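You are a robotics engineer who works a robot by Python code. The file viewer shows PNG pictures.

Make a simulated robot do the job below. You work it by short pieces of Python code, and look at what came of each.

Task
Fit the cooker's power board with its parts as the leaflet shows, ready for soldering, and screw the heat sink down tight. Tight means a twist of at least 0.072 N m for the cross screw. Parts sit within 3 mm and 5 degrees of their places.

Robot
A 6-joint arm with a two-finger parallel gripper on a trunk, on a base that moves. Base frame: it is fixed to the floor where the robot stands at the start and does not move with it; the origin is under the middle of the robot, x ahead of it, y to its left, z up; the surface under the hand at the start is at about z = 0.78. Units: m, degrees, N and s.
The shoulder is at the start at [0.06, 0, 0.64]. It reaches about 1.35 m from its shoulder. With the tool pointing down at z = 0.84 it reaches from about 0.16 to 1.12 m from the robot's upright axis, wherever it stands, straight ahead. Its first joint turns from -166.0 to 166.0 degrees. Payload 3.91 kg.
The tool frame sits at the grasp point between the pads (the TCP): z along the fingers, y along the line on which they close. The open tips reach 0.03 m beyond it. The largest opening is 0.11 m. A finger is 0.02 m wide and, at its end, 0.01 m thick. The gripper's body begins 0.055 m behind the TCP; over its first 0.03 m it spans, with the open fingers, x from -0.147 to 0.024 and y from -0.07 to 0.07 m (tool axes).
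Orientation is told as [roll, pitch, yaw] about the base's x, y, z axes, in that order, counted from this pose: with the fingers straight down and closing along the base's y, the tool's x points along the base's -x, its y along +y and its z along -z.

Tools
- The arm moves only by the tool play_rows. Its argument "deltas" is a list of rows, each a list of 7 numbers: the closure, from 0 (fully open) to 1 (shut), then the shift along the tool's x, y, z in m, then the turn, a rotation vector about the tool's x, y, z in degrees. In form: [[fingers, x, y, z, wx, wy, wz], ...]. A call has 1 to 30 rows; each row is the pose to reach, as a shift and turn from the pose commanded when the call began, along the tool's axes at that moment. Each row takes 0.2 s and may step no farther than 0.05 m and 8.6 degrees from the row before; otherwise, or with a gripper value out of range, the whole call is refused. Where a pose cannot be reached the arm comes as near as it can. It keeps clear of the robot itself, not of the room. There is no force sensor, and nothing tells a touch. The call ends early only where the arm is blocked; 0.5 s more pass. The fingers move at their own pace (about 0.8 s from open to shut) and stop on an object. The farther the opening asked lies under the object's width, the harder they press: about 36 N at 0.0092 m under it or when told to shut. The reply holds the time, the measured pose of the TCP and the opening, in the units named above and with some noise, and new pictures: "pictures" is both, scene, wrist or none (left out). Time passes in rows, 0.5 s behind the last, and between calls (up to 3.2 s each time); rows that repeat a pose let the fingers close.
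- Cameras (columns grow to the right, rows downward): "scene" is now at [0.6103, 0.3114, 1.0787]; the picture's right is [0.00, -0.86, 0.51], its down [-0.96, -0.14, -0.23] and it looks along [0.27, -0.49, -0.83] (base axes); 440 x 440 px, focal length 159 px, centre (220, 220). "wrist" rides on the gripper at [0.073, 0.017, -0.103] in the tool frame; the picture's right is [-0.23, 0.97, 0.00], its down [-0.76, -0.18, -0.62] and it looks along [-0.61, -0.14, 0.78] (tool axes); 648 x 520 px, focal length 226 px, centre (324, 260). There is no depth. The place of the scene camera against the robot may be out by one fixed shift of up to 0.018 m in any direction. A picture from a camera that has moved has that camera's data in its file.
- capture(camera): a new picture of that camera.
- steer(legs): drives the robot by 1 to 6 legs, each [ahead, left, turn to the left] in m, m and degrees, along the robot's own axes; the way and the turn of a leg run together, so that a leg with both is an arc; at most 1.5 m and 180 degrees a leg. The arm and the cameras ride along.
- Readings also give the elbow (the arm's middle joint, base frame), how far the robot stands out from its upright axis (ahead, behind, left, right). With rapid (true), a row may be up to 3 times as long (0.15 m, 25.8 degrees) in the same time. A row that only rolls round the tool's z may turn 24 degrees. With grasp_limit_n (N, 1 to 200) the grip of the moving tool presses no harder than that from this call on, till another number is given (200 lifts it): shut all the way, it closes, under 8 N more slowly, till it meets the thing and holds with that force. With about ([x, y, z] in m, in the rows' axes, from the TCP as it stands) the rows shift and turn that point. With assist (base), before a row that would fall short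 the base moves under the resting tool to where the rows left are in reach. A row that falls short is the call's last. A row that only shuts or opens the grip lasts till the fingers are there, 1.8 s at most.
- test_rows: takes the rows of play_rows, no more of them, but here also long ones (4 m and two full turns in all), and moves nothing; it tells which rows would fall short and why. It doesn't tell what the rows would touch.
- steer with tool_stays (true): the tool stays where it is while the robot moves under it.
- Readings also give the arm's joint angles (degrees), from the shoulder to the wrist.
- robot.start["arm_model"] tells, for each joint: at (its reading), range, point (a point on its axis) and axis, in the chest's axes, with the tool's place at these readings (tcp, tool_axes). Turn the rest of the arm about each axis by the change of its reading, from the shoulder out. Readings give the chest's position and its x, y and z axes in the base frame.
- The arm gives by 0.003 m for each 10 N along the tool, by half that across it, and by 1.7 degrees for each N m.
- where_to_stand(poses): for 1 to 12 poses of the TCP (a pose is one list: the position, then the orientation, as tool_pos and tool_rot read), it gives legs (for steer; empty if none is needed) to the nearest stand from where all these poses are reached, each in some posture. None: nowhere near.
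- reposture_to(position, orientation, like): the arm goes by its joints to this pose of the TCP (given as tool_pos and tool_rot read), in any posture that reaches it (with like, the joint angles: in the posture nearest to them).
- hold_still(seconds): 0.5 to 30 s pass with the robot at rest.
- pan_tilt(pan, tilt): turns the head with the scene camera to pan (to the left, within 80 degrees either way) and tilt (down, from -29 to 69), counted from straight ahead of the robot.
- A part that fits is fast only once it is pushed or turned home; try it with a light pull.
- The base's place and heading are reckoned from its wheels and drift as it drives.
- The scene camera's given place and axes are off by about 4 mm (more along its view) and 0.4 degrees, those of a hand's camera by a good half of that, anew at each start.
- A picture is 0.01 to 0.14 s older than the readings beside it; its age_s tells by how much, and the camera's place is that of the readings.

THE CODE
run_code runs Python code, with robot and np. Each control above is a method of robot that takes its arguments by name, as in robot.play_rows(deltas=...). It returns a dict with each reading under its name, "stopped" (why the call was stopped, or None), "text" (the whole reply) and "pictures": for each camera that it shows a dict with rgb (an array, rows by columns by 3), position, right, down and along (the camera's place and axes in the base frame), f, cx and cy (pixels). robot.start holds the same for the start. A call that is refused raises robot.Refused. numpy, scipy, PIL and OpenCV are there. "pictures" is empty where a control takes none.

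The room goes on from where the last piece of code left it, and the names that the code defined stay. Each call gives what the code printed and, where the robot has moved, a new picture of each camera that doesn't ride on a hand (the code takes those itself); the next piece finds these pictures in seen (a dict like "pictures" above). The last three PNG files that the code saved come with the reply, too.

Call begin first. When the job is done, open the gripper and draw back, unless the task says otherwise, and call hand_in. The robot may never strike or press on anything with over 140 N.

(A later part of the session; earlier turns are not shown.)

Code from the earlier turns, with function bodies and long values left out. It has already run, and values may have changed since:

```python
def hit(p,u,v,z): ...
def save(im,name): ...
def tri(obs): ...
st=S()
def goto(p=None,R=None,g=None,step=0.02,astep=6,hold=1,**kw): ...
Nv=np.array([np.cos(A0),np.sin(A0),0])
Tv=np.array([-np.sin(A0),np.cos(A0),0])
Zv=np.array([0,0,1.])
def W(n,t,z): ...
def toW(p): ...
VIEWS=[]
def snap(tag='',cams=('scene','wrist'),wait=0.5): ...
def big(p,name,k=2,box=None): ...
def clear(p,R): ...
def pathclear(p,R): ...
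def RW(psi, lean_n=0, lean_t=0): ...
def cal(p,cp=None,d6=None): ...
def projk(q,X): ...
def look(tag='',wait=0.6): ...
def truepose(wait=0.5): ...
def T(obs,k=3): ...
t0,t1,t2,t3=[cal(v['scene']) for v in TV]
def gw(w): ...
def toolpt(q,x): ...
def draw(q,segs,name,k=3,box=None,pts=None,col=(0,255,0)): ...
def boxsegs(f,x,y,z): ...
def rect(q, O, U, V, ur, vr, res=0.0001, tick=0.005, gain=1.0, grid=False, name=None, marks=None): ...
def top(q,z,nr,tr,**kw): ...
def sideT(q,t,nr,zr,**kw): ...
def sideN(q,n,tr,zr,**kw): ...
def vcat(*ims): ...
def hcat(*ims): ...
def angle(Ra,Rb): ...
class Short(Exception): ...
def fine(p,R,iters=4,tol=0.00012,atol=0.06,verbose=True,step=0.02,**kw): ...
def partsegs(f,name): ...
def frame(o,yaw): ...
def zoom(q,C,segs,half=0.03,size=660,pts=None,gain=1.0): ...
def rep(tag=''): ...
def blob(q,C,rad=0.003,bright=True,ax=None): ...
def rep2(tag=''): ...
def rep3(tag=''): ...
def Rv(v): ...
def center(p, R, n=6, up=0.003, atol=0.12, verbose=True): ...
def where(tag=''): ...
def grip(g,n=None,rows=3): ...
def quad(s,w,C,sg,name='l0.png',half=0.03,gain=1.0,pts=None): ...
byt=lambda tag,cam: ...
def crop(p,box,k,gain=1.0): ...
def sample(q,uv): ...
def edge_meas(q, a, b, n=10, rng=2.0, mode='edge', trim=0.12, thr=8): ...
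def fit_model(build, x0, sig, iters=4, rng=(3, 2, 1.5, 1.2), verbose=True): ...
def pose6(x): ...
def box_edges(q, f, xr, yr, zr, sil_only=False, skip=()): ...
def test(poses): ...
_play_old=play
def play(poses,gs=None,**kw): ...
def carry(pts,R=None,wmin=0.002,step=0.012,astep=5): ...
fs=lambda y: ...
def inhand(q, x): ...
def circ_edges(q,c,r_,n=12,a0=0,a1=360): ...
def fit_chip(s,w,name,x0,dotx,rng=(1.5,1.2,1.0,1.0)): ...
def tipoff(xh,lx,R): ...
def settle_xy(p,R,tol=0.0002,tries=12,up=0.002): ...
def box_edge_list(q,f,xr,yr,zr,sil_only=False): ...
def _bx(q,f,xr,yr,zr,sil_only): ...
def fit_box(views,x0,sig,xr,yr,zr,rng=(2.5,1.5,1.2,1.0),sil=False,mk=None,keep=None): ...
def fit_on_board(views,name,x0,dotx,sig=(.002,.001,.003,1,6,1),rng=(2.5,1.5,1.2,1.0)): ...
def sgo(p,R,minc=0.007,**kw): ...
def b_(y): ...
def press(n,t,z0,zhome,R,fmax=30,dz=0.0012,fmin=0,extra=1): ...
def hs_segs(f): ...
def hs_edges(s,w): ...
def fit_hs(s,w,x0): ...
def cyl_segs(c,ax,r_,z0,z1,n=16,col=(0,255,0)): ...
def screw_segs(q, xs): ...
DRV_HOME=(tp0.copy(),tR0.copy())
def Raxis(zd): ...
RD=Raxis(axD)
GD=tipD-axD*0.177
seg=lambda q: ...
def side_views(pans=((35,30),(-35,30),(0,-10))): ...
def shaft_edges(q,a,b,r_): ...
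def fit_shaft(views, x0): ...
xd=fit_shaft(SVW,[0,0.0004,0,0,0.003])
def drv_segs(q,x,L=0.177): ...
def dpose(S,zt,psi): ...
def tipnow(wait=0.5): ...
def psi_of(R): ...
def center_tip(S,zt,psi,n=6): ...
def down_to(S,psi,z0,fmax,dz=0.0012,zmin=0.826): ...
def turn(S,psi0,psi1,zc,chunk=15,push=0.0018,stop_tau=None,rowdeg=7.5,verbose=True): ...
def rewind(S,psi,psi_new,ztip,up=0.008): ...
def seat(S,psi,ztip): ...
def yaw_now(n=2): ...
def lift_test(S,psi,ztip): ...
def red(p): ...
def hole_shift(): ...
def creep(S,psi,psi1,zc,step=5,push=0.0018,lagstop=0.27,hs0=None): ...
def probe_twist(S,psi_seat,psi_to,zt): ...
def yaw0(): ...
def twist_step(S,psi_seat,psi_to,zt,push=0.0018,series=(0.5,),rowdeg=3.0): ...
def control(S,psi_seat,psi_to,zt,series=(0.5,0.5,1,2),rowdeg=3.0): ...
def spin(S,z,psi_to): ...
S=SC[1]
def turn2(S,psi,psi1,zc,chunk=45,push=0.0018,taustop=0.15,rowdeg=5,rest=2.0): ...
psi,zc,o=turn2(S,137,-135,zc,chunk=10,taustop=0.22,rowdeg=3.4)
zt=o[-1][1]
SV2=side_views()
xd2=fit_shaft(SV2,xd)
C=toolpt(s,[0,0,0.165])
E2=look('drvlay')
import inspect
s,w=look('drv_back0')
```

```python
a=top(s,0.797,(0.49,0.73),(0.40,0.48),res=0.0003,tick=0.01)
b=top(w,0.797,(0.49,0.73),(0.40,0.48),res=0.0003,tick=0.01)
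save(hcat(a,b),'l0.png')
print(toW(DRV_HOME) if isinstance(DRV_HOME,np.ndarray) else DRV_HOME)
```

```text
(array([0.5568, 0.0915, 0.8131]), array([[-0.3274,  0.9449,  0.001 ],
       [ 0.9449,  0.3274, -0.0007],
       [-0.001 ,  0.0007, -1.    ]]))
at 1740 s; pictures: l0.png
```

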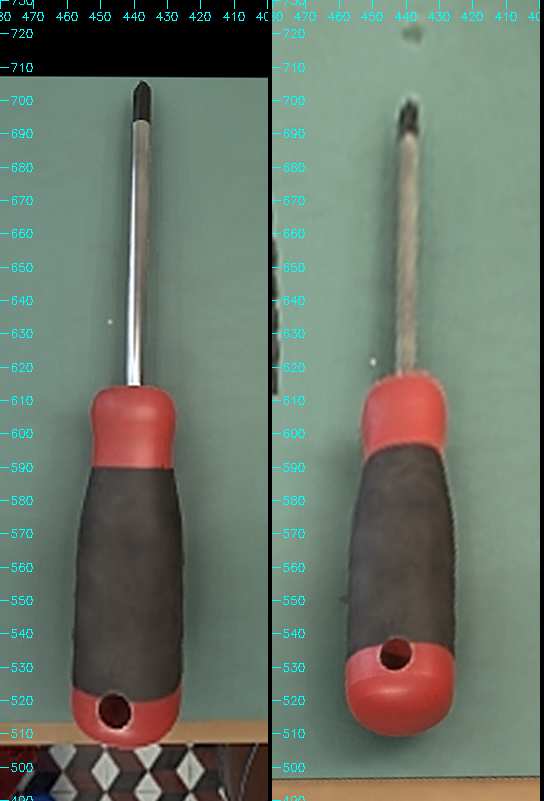

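```python
sgo(W(0.562,0.441,0.86),RW(-1),g=gw(0.052))
sgo(W(0.562,0.441,0.8135),RW(-1),step=0.01)
where()
grip(1.0,30,rows=6)
carry([W(0.562,0.441,0.83)],step=0.005,wmin=0.02)
carry([W(0.562,0.441,0.88)],wmin=0.02)
s,w=look('drv_back1'); big(w,'l0.png',1.3)
```

```text
true [0.5622 0.4409 0.8139] err [ 0.19 -0.09  0.39] rot [0.05 0.09 0.11] w 0.0525
width 0.0329 None
 at [0.563 0.441 0.83 ] w 0.0329
 at [0.562 0.44  0.88 ] w 0.0329
at 1748 s; pictures: scene, l0.png
```

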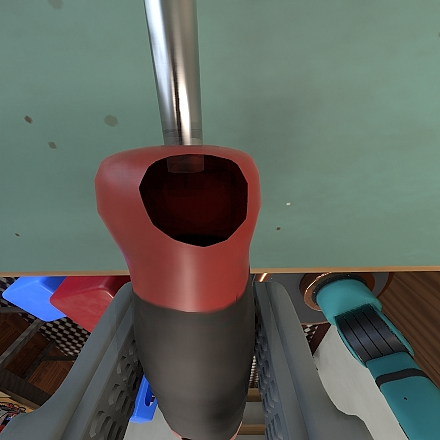

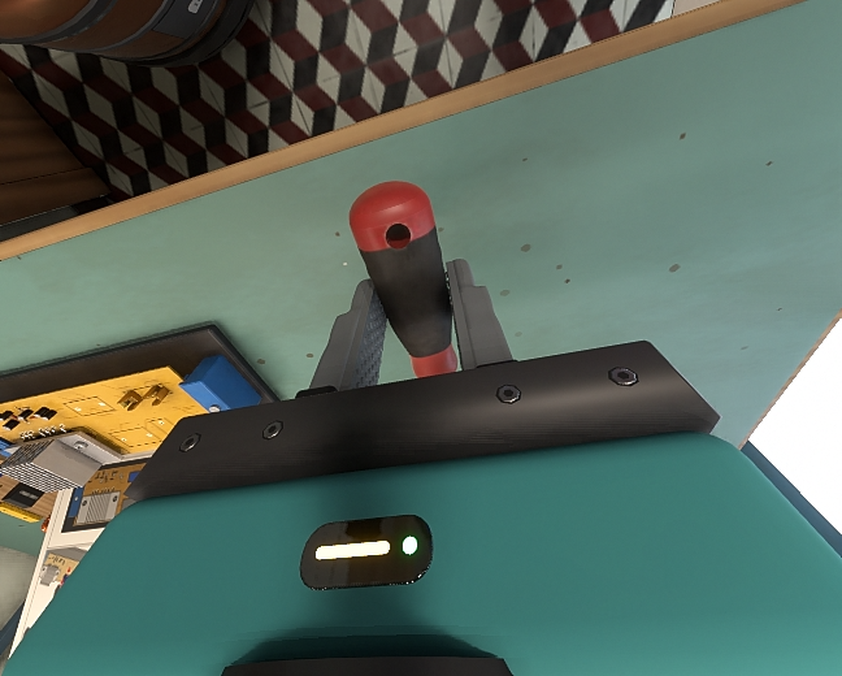

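```python
print(toW(s['position']),toW(s['tp']),(s['position']-s['tp'])@s['tR'], s['along']@s['tR'])
print(toW(w['position']),(w['position']-s['tp'])@s['tR'])
print([ (p['tag'],p['cam']) for p in VIEWS if 'drv' in p['tag']])
```

```text
[0.616  0.4341 0.8868] [0.5616 0.4408 0.88  ] [-0.0544 -0.0058 -0.0066] [0.4992 0.002  0.8665]
[0.492  0.4606 0.982 ] [ 0.0696  0.0186 -0.1021]
[('drv', 'scene'), ('drv', 'wrist'), ('drv', 'scene'), ('drv', 'wrist'), ('drv', 'scene'), ('drv', 'wrist'), ('drvhome', 'scene'), ('drvhome', 'wrist'), ('drvgrip', 'scene'), ('drvgrip', 'wrist'), ('drvup', 'scene'), ('drvup', 'wrist'), ('drvlay', 'scene'), ('drvlay', 'wrist'), ('drvlay', 'scene'), ('drvlay', 'wrist'), ('drvco', 'scene'), ('drvco', 'wrist'), ('drvco2', 'scene'), ('drvco2', 'wrist'), ('drvco3', 'scene'), ('drvco3', 'wrist'), ('drvvert', 'scene'), ('drvvert', 'wrist'), ('drvlay', 'scene'), ('drvlay', 'wrist'), ('drv_back0', 'scene'), ('drv_back0', 'wrist'), ('drv_back1', 'scene'), ('drv_back1', 'wrist')]
at 1748 s; pictures: none, as the robot has not moved
```

```python
carry([(W(0.56,0.44,0.88),RW(-90))],wmin=0.02)
carry([W(0.556,0.30,0.88),W(0.556,-0.095,0.875)],wmin=0.02,step=0.02)
s,w=look('drv_back2'); big(w,'l0.png',1.3)
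```

```text
at [0.559 0.44  0.88 ] w 0.0329
 at [0.556 0.3   0.881] w 0.0329
 at [ 0.555 -0.097  0.876] w 0.0329
at 1760 s; pictures: scene, l0.png
```

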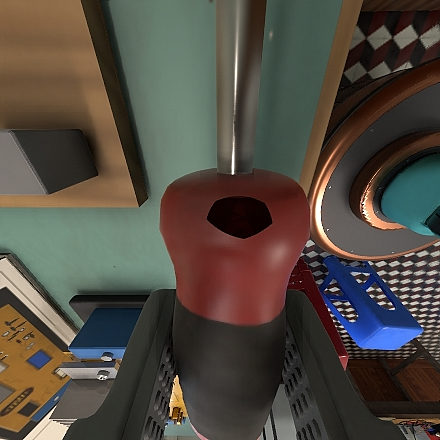

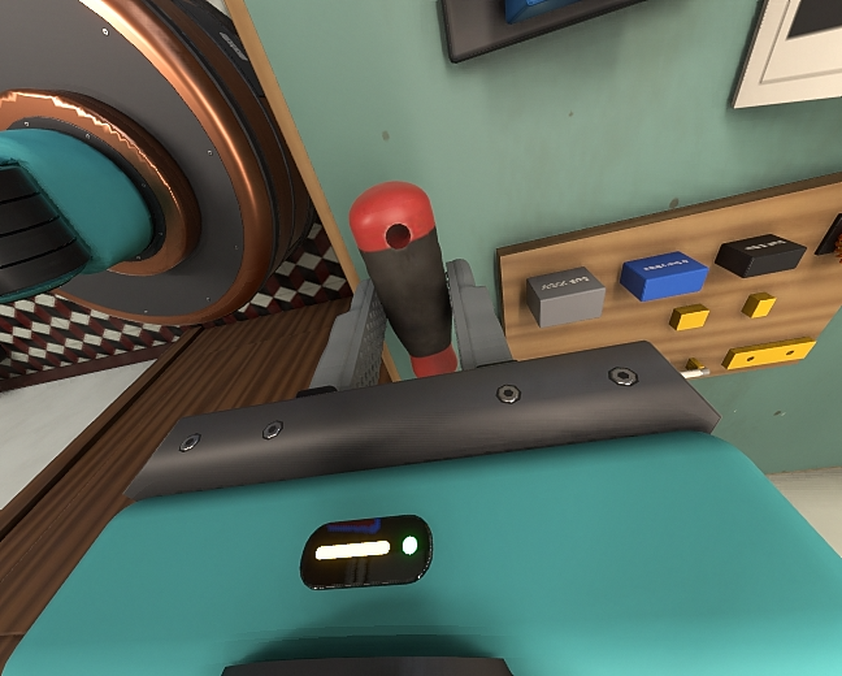

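```python
carry([W(0.5562,-0.095,0.83)],wmin=0.02)
carry([W(0.5562,-0.095,0.8135)],wmin=0.02,step=0.004)
where()
play([(st.p,st.R)]*3,[gw(0.036),gw(0.04),gw(0.044)])
play([(st.p,st.R)]*3,[gw(0.05)]*3)
sgo(W(0.5562,-0.095,0.89),RW(-90),step=0.012)
s,w=look('drv_home2'); big(w,'l0.png',1.3)
a=top(s,0.797,(0.50,0.62),(-0.27,-0.03),res=0.0003,tick=0.01)
s0=cal(byt('drvhome','scene')); b=top(s0,0.797,(0.50,0.62),(-0.27,-0.03),res=0.0003,tick=0.01)
save(vcat(a,b),'l1.png')
```

```text
at [ 0.555 -0.096  0.828] w 0.0329
 at [ 0.557 -0.095  0.814] w 0.0329
 true [ 0.5556 -0.0953  0.8133] err [-0.62 -0.29 -0.19] rot [ 0.12 -0.04 -0.1 ] w 0.0329
at 1767 s; pictures: scene, l0.png, l1.png
```

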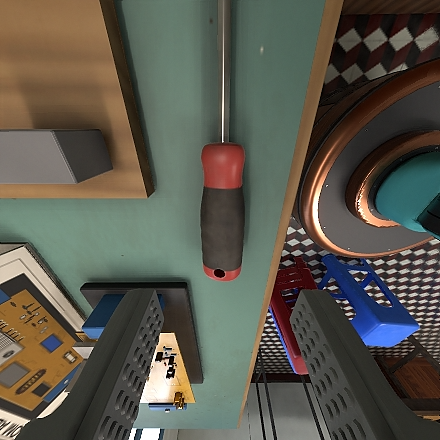

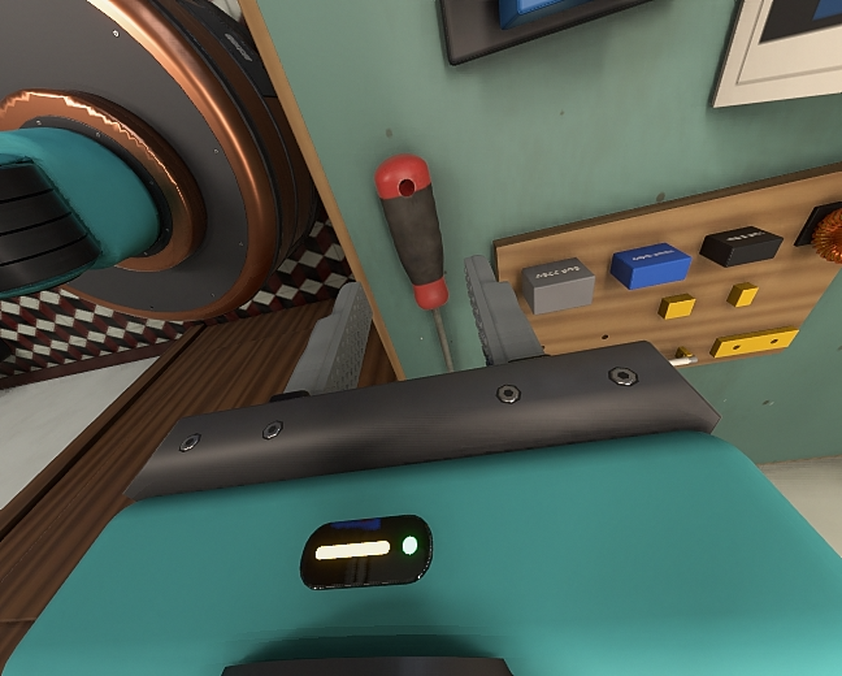

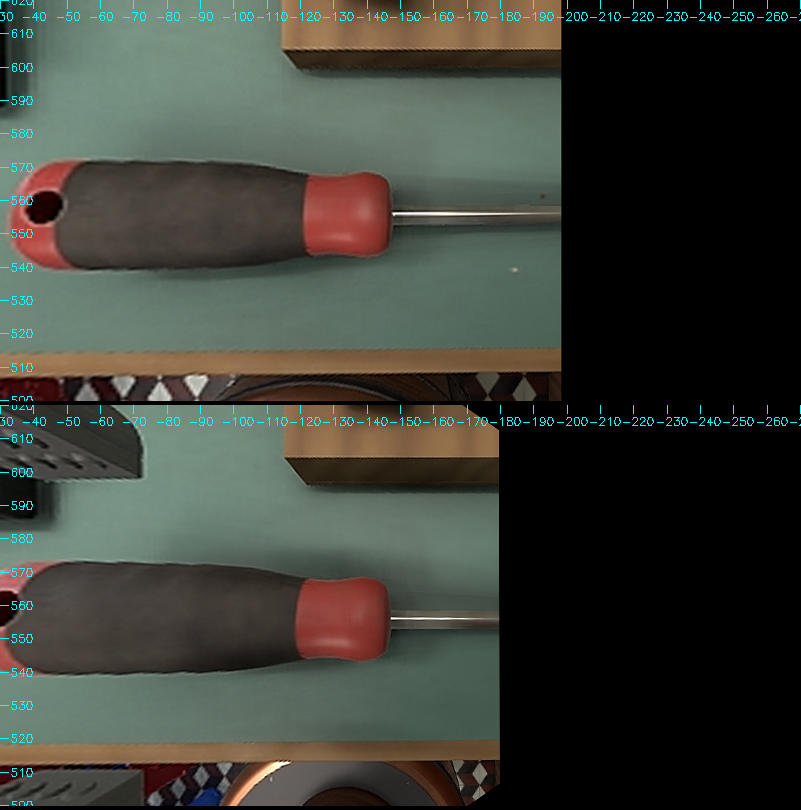

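```python
tags=[]
for p in VIEWS:
    if p['cam']=='scene' and p['tag'] not in tags: tags.append(p['tag'])
print(tags)
import os
print([f for f in os.listdir('.') if f.endswith('.png')])
```

```text
['leaf', 'board', 'tray', 'head', 'cal', 'fing', 'side', 'rec', '', 'recgrip', 'reclift', 'rechover', 'drop', 'drop2', 'g2', 'g2lift', 'g2b', 'g2c', 'stand', 'standing', 'x', 'upright', 'rec2mm', 'recin', 'recrel', 'recpush', 'igbt', 'ig', 'ighover', 'igin', 'igrel', 'igpush', 'hs', 'hsup', 'hshover', 'hsin', 'hshole', 'scr', 'sg', 'sup', 'shover', 'sin', 's1rel', 'sctop', 'drv', 'drvhome', 'drvgrip', 'drvup', 'drvlay', 'drvco', 'drvco2', 'drvco3', 'drvvert', 'sv', 'tipabove', 'tipin', 'turn1', 'free', 'drv_back0', 'drv_back1', 'drv_back2', 'drv_home2']
['l1.png', 'l2.png', 'a.png', 's.png', 'w.png', 'l0.png', 'b.png']
at 1767 s; pictures: none, as the robot has not moved
```

```python
L=[p for p in VIEWS if p['tag']=='leaf']
print([(p['cam'],toW(np.array(p['position'])).round(3),p['pt']) for p in L])
O=W(0.729,0,0.784); Vv=(Nv*0.571+Zv); Vv=Vv/np.linalg.norm(Vv)
ims=[]
for p in L:
    ims.append(rect(cal(p),O,Tv,Vv,(0.36,-0.07),(0.305,0.0),res=0.0005,tick=0))
print(len(ims))
save(vcat(*ims[:2]),'l0.png')
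if len(ims)>2: save(vcat(*ims[2:4]),'l1.png')
if len(ims)>4: save(vcat(*ims[4:6]),'l2.png')
```

```text
[('scene', array([0.652, 0.26 , 1.049]), [0.0, -28.6]), ('wrist', array([0.415, 0.278, 1.023]), [0.0, -28.6]), ('scene', array([0.653, 0.149, 1.05 ]), [0.0, -28.6]), ('wrist', array([0.415, 0.168, 1.023]), [0.0, -28.6]), ('scene', array([0.651, 0.039, 1.049]), [0.0, -28.6]), ('wrist', array([0.412, 0.057, 1.023]), [0.0, -28.6])]
6
at 1767 s; pictures: l0.png, l1.png, l2.png
```

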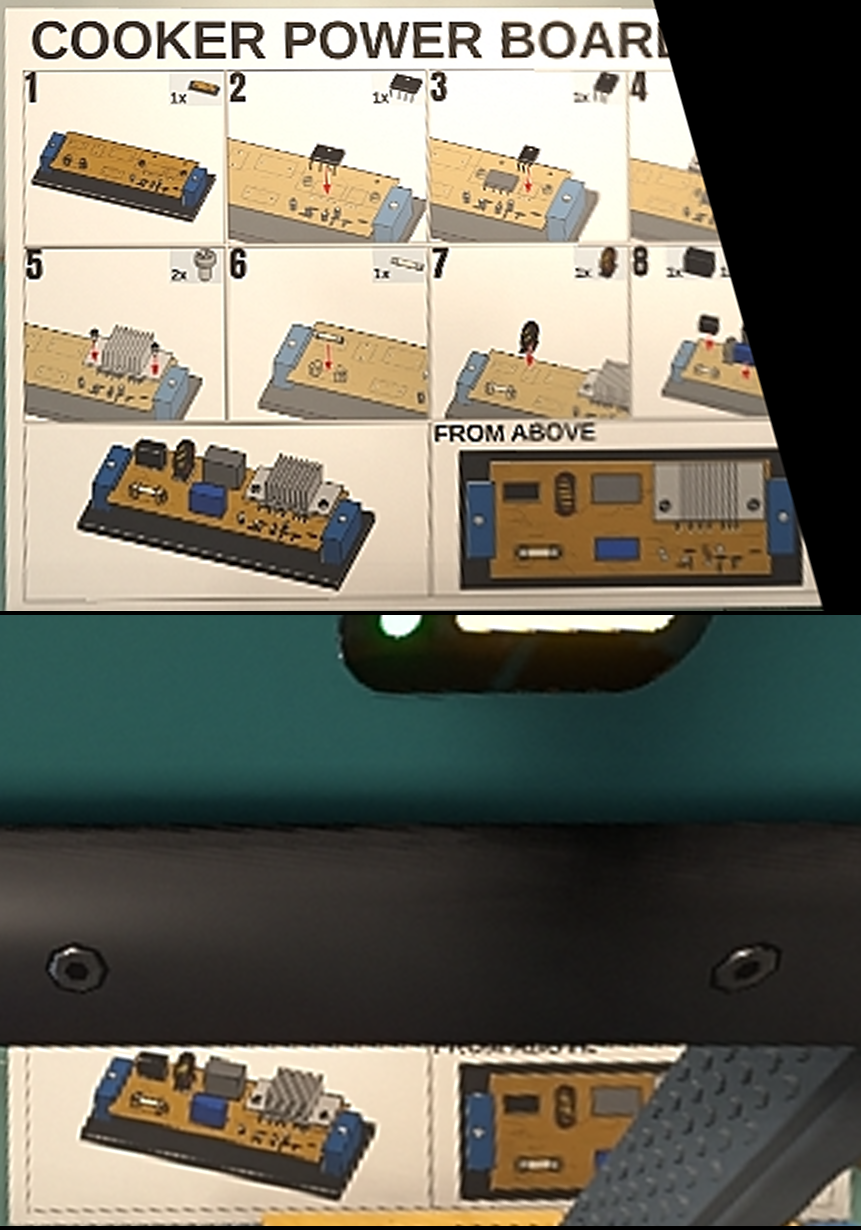

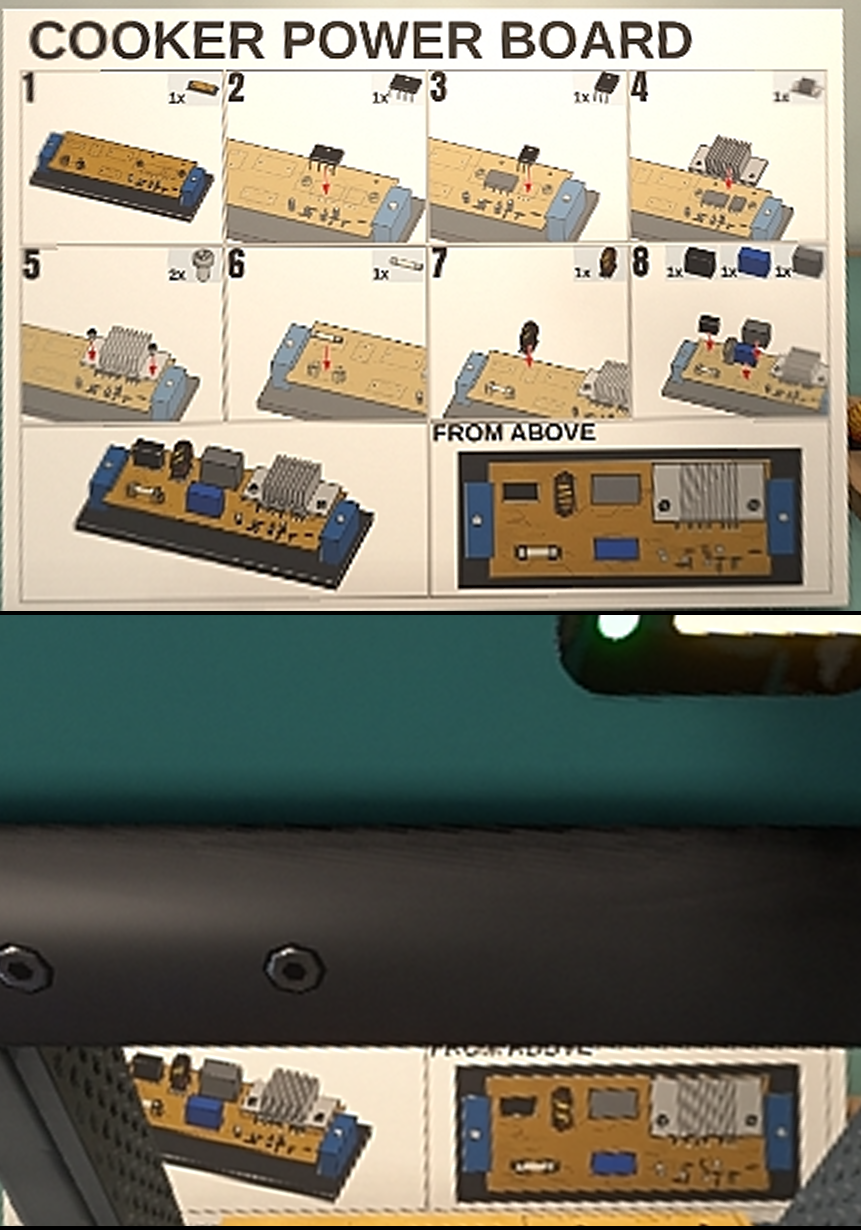

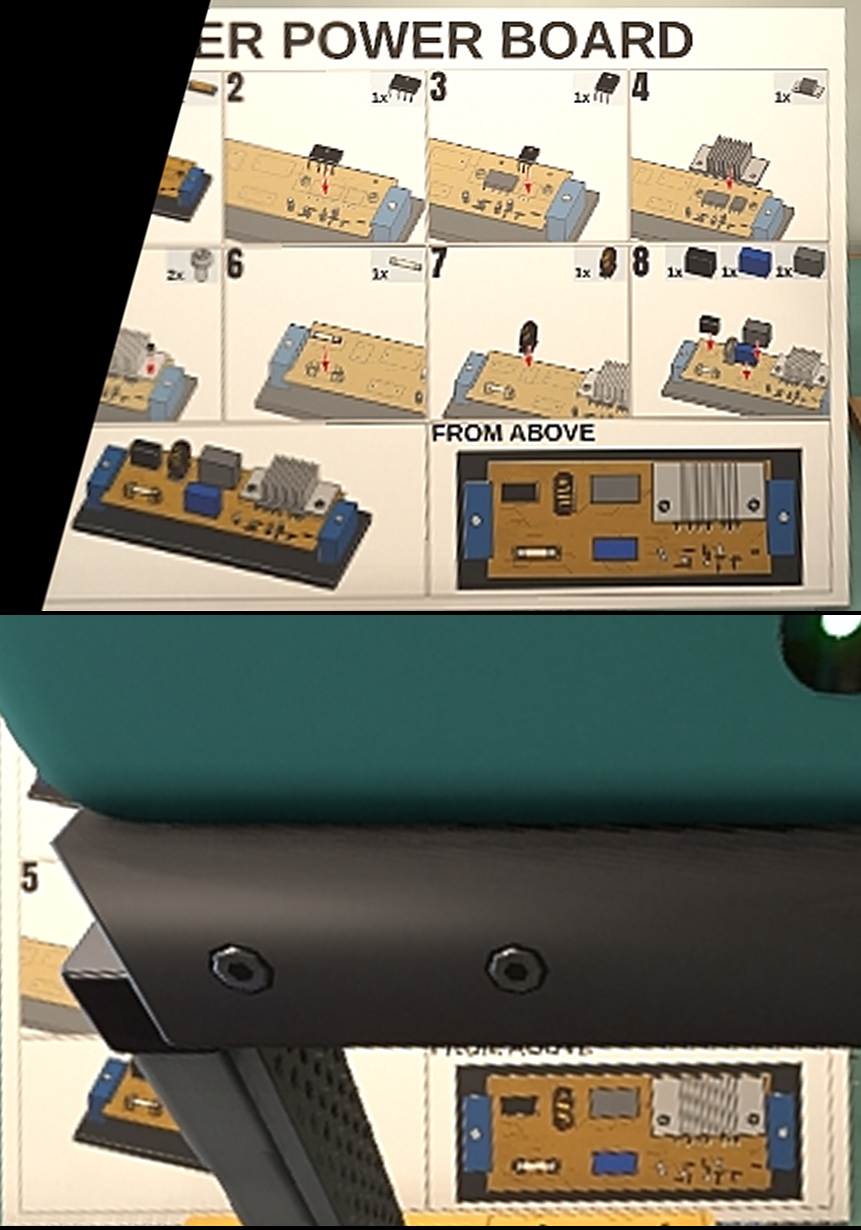

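```python
sgo(W(0.556,-0.095,0.91),RW(-90),g=gw(0.08))
sgo(W(0.575,0.0,0.91),RW(0))
sgo(W(0.585,0.015,0.875),RW(0))
s1,w1=look('scr_after')
sgo(W(0.585,0.105,0.875),RW(0))
s2,w2=look('scr_after')
a=zoom(s1,W(0.6559,0.0245,0.831),[],0.014); b=zoom(s2,W(0.6552,0.0966,0.831),[],0.014)
c=zoom(w1,W(0.6559,0.0245,0.831),[],0.014); d=zoom(w2,W(0.6552,0.0966,0.831),[],0.014)
save(hcat(b,a),'l0.png')
```

```text
at 1776 s; pictures: scene, l0.png
```

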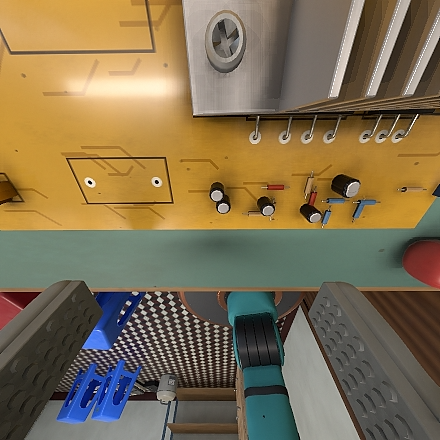

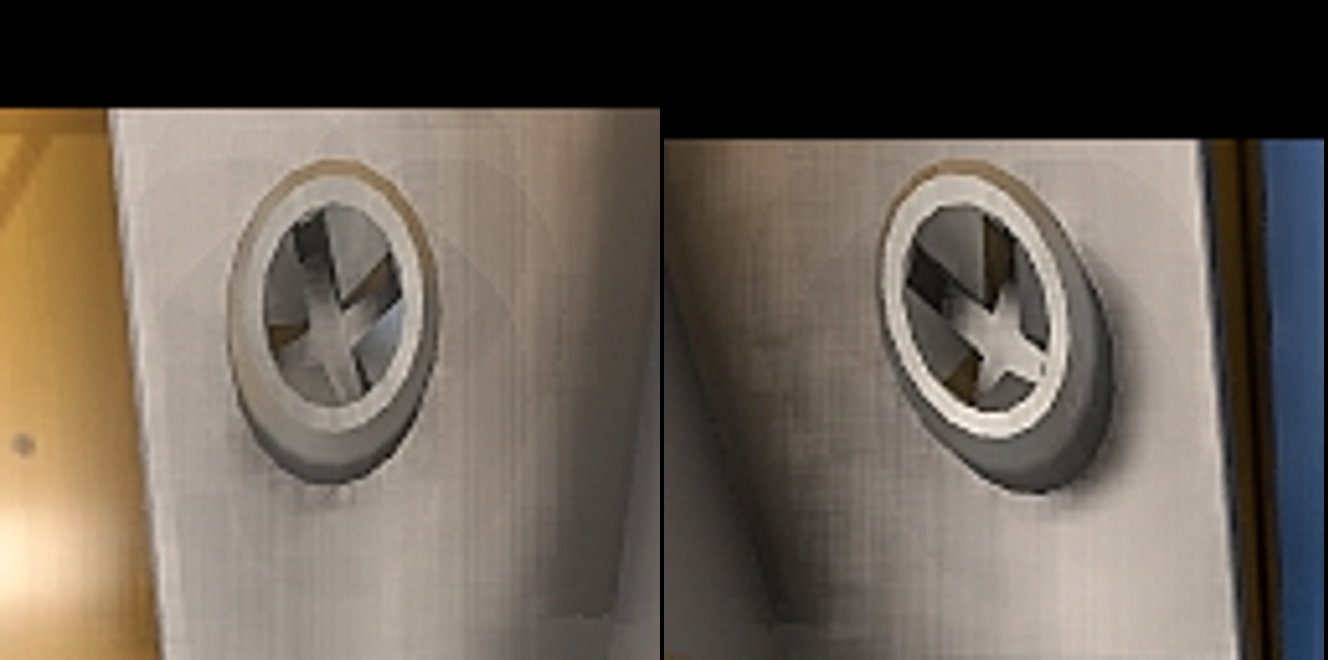

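```python
FC=[]
for (n_,t_,z_) in [(0.575,0.19,0.865),(0.565,0.218,0.86),(0.605,0.205,0.868)]:
    sgo(W(n_,t_,z_),RW(0)); FC.append(look('clips'))
save(hcat(*[crop(v[0],(0,0,440,440),1.5) for v in FC]),'l0.png')
save(hcat(*[top(v[0],0.82,(0.60,0.64),(0.175,0.23),res=0.0001) for v in FC]),'l1.png')
```

```text
at 1781 s; pictures: scene, l0.png, l1.png
```

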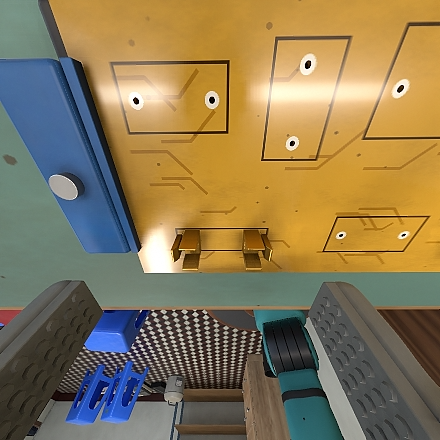

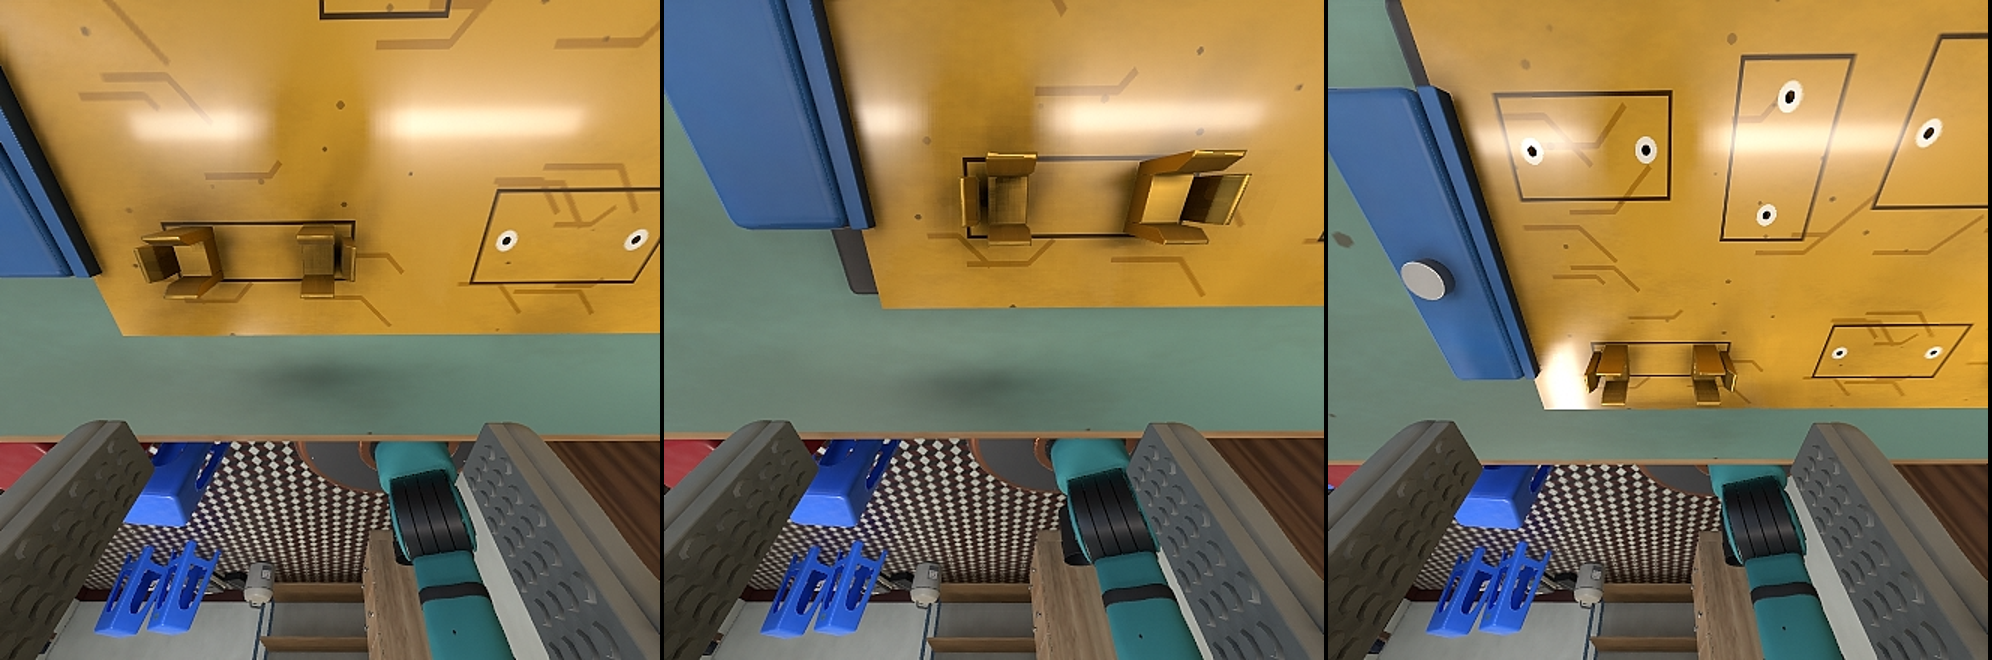

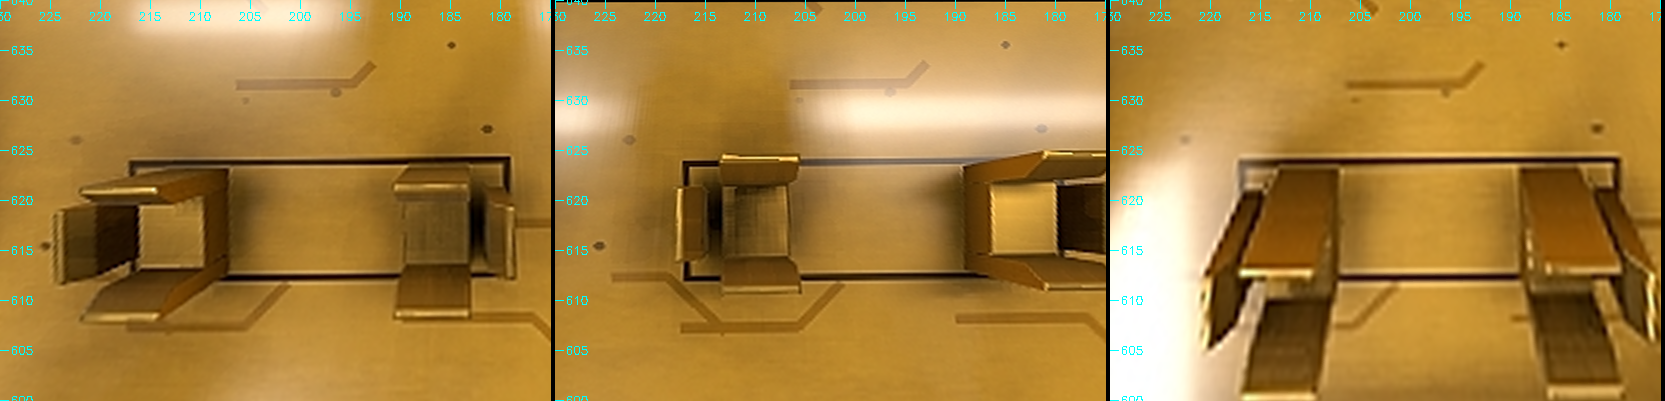

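```python
sgo(W(0.60,0.20,0.92),RW(0))
sgo(W(0.62,-0.245,0.92),RW(0),step=0.03)
FV=[]
for (n_,t_,z_) in [(0.69,-0.245,0.865),(0.69,-0.275,0.86),(0.735,-0.245,0.865)]:
    sgo(W(n_,t_,z_),RW(0)); FV.append(look('fuse'))
save(hcat(*[crop(v[0],(0,0,440,440),1.5) for v in FV]),'l0.png')
save(hcat(*[top(v[0],0.805,(0.72,0.775),(-0.27,-0.22),res=0.0001) for v in FV]),'l1.png')
```

```text
at 1793 s; pictures: scene, l0.png, l1.png
```

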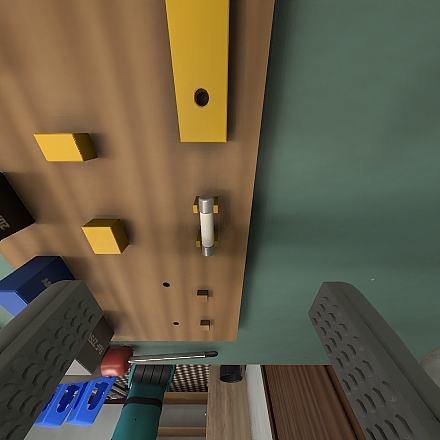

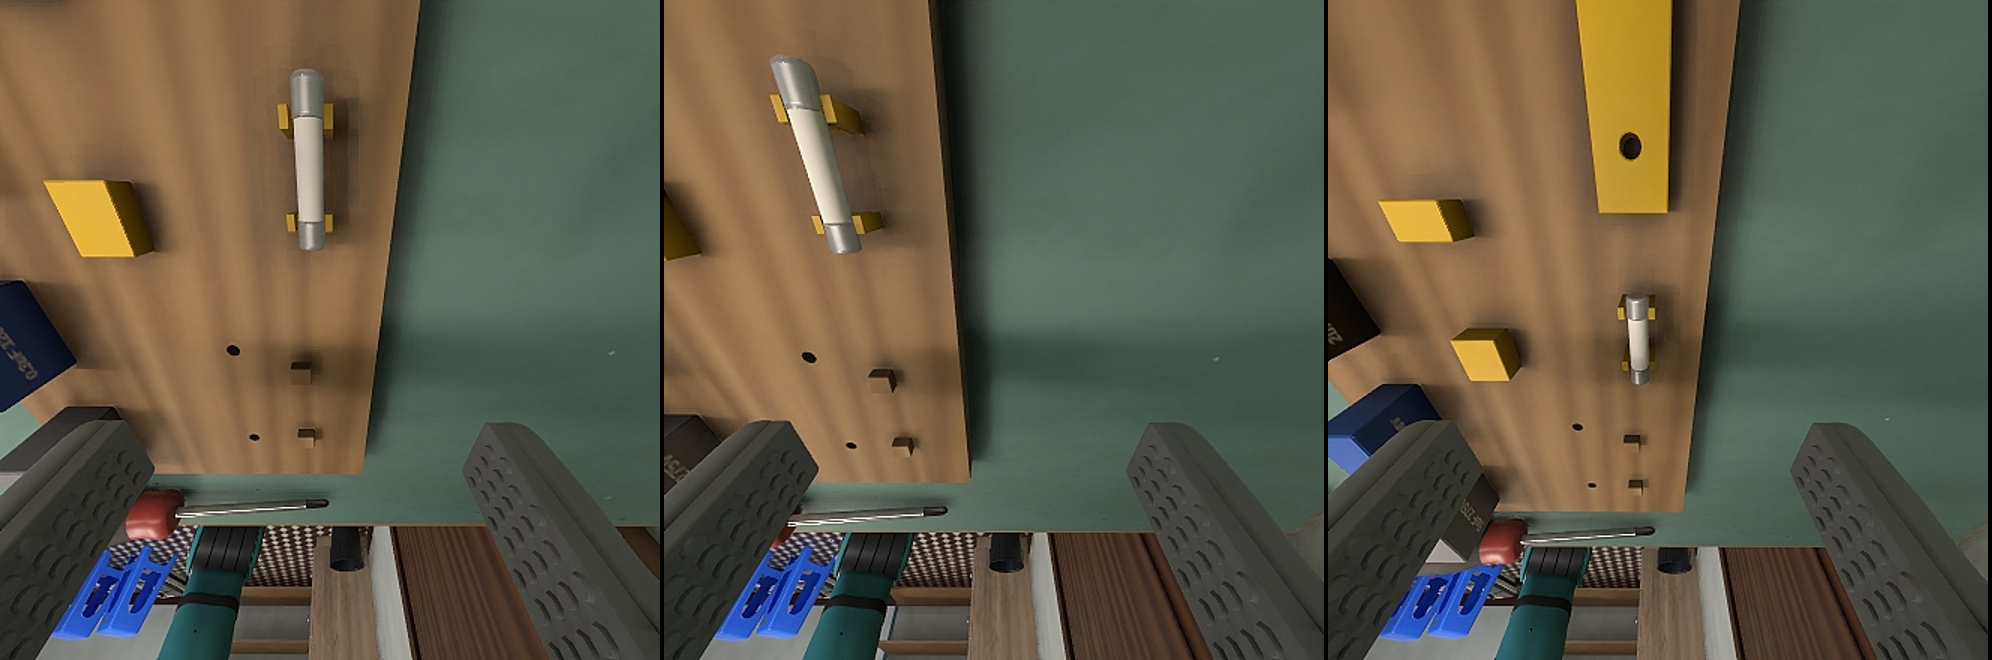

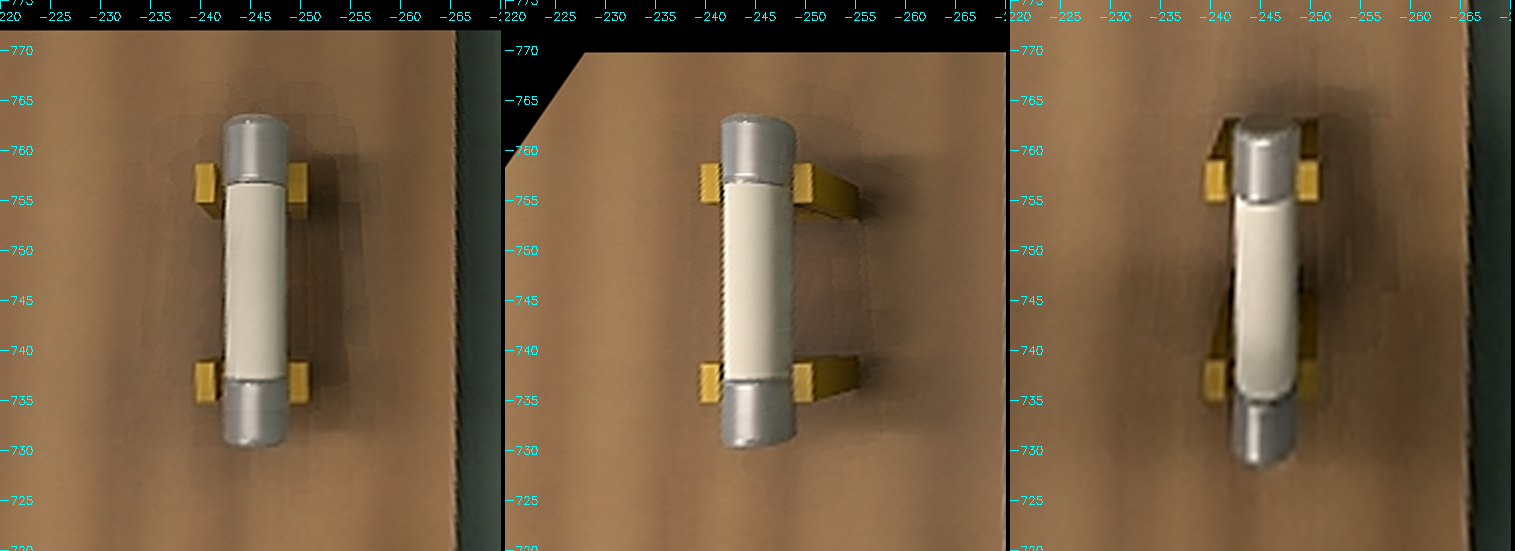

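```python
s=FV[2][0]
print(toW(s['position']),toW(FV[0][0]['position']),toW(FV[1][0]['position']))
save(hcat(top(s,0.80,(0.74,0.80),(-0.27,-0.22),res=0.0001),top(cal(t2) if 'k1' not in t2 else t2,0.80,(0.74,0.80),(-0.27,-0.22),res=0.0001),top(t3,0.80,(0.74,0.80),(-0.27,-0.22),res=0.0001)),'l0.png')
print([toW(q['position']).round(3) for q in (t0,t1,t2,t3)])
```

```text
[ 0.7886 -0.2518  0.8694] [ 0.7434 -0.2504  0.8688] [ 0.7433 -0.281   0.8641]
[array([ 0.562, -0.196,  0.916]), array([ 0.642, -0.206,  0.916]), array([ 0.721, -0.207,  0.916]), array([ 0.802, -0.207,  0.916])]
at 1793 s; pictures: l0.png
```

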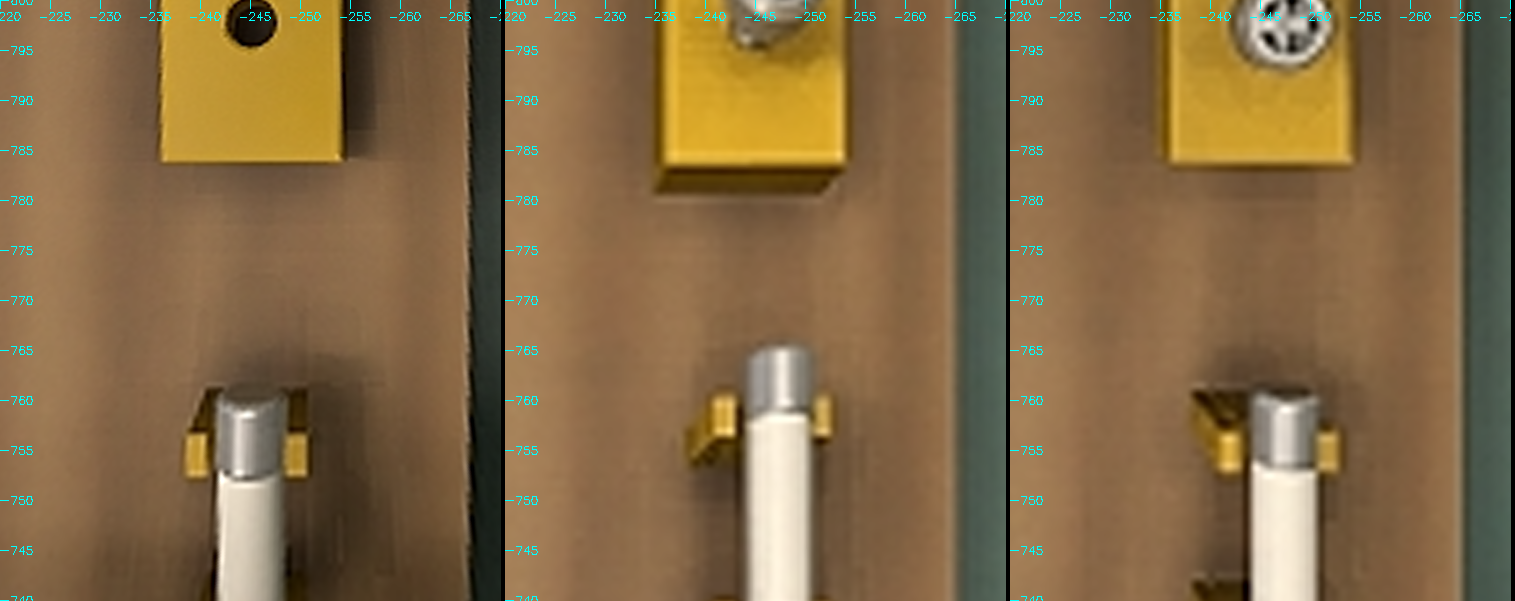

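```python
sgo(W(0.735,-0.245,0.89),RW(0))
sgo(W(0.747,-0.2455,0.88),RW(-90),g=gw(0.04))
sgo(W(0.747,-0.2455,0.852),RW(-90))
s,w=look('fuse2'); FV.append((s,w))
save(hcat(sideT(s,-0.2455,(0.715,0.79),(0.79,0.83),res=0.0001),sideT(w,-0.2455,(0.715,0.79),(0.79,0.83),res=0.0001)),'l0.png')
big(w,'l1.png',1.3)
```

```text
at 1799 s; pictures: scene, l0.png, l1.png
```

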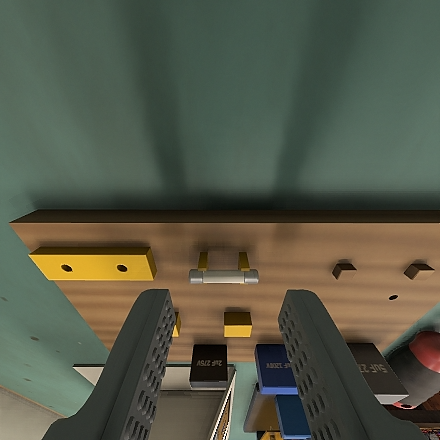

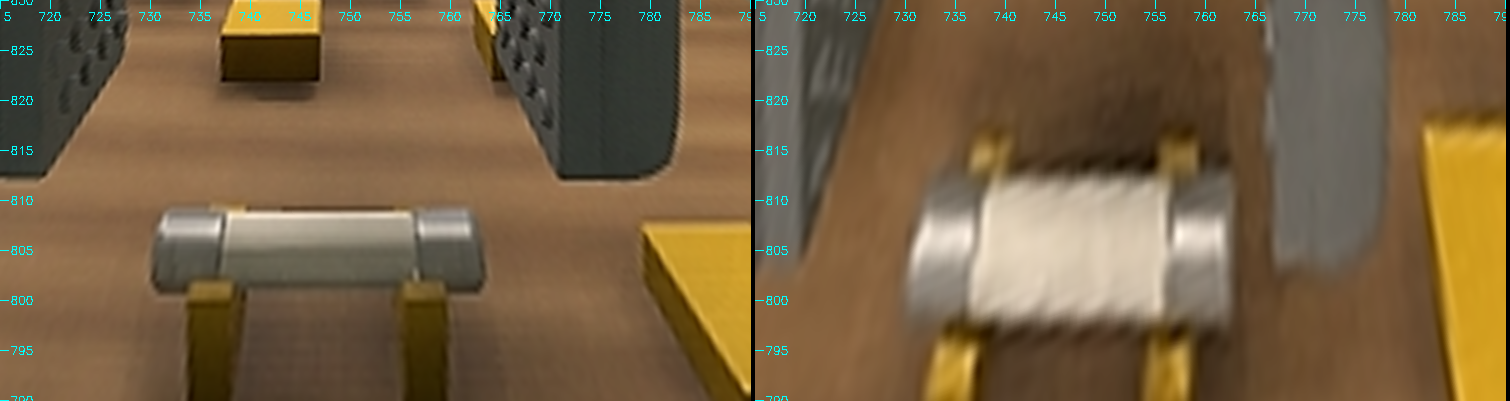

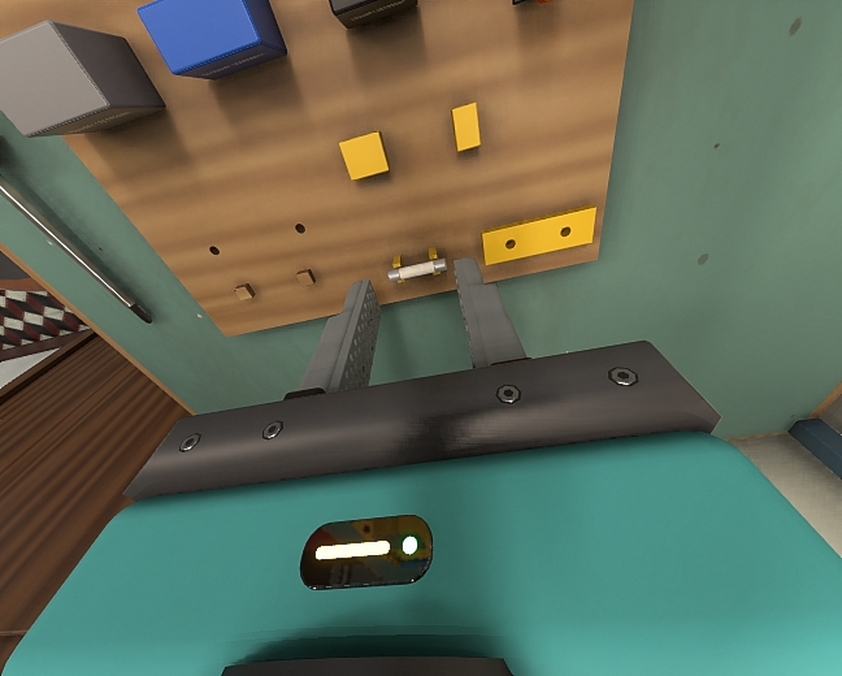

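```python
center(W(0.7469,-0.2455,0.846),RW(-90),n=4,atol=0.2)
goto(W(0.7469,-0.2455,0.8322),RW(-90),step=0.005)
where()
s,w=look('fusegrip0')
grip(1.0,12,rows=8)
where()
s2,w2=look('fusegrip')
save(vcat(hcat(sideT(s,-0.2455,(0.715,0.78),(0.79,0.82),res=0.0001),sideT(w,-0.2455,(0.715,0.78),(0.79,0.82),res=0.0001)),hcat(sideT(s2,-0.2455,(0.715,0.78),(0.79,0.82),res=0.0001),sideT(w2,-0.2455,(0.715,0.78),(0.79,0.82),res=0.0001))),'l0.png')
```

```text
bias [-0.94 -1.29 -1.52] [ 0.36 -0.01 -0.18] sd [0.3  0.38 0.25] [0.08 0.15 0.02]
  final [ 0.52  0.33 -0.46] [-0.07  0.07  0.13] tries 2
 true [ 0.7468 -0.2457  0.8317] err [-0.08 -0.2  -0.46] rot [-0.07  0.06  0.13] w 0.0403
width 0.0312 None
 true [ 0.747  -0.2456  0.832 ] err [ 0.13 -0.06 -0.21] rot [-0.01  0.18  0.12] w 0.0312
at 1814 s; pictures: scene, l0.png
```

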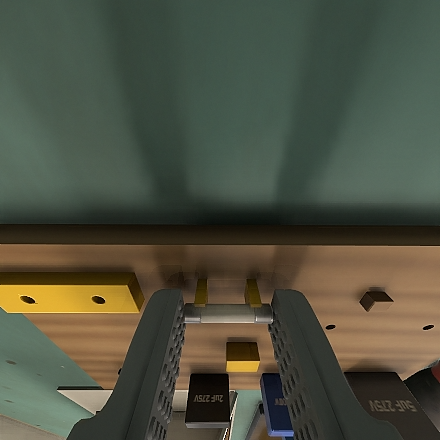

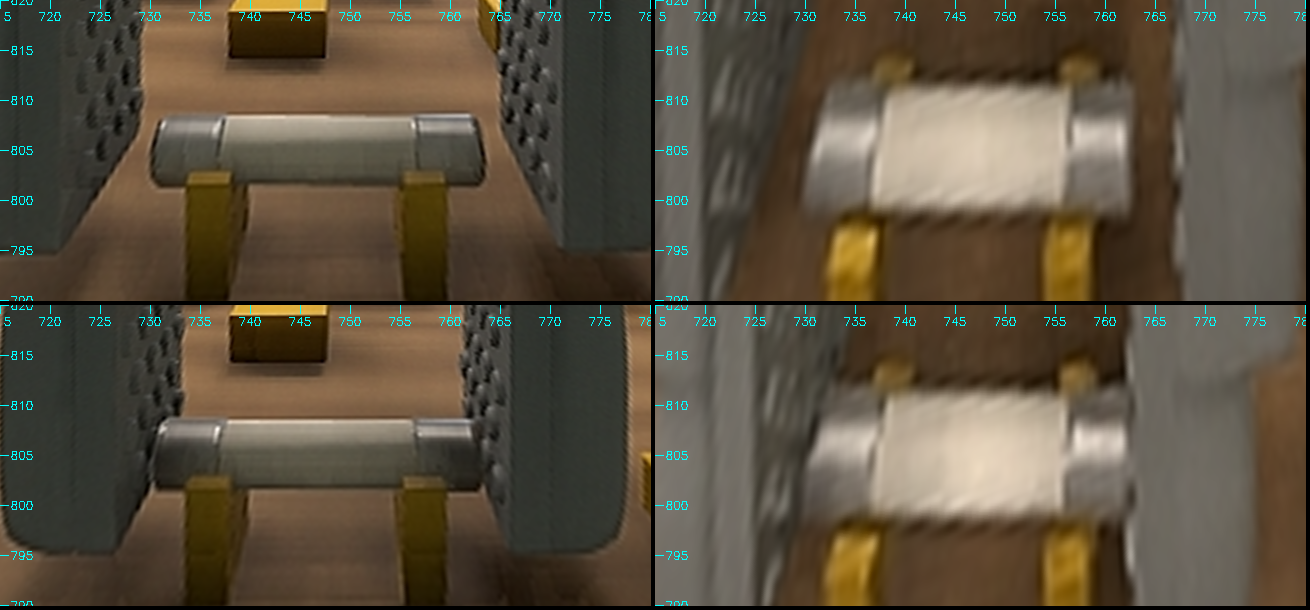

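```python
def toolview(q,plane='x',c=0.0,a=(-0.025,0.025),b=(0.01,0.04),res=0.0001,**kw):
    X,Y,Z=q['tR'].T
    if plane=='x': return rect(q,q['tp']+X*c,Y,Z,a,b,res=res,**kw)
    if plane=='z': return rect(q,q['tp']+Z*c,Y,X,a,b,res=res,**kw)
    if plane=='y': return rect(q,q['tp']+Y*c,X,Z,a,b,res=res,**kw)
carry([W(0.7469,-0.2455,0.843)],step=0.003,wmin=0.025)
s3,w3=look('fuseup'); robot.hold_still(seconds=3); s4,w4=look('fuseup')
save(vcat(*[hcat(toolview(a,'x'),toolview(b,'z',0.027,b=(-0.015,0.015))) for a,b in [(s2,w2),(s3,w3),(s4,w4)]]),'l0.png')
```

```text
at [ 0.747 -0.245  0.842] w 0.0312
at 1820 s; pictures: scene, l0.png
```

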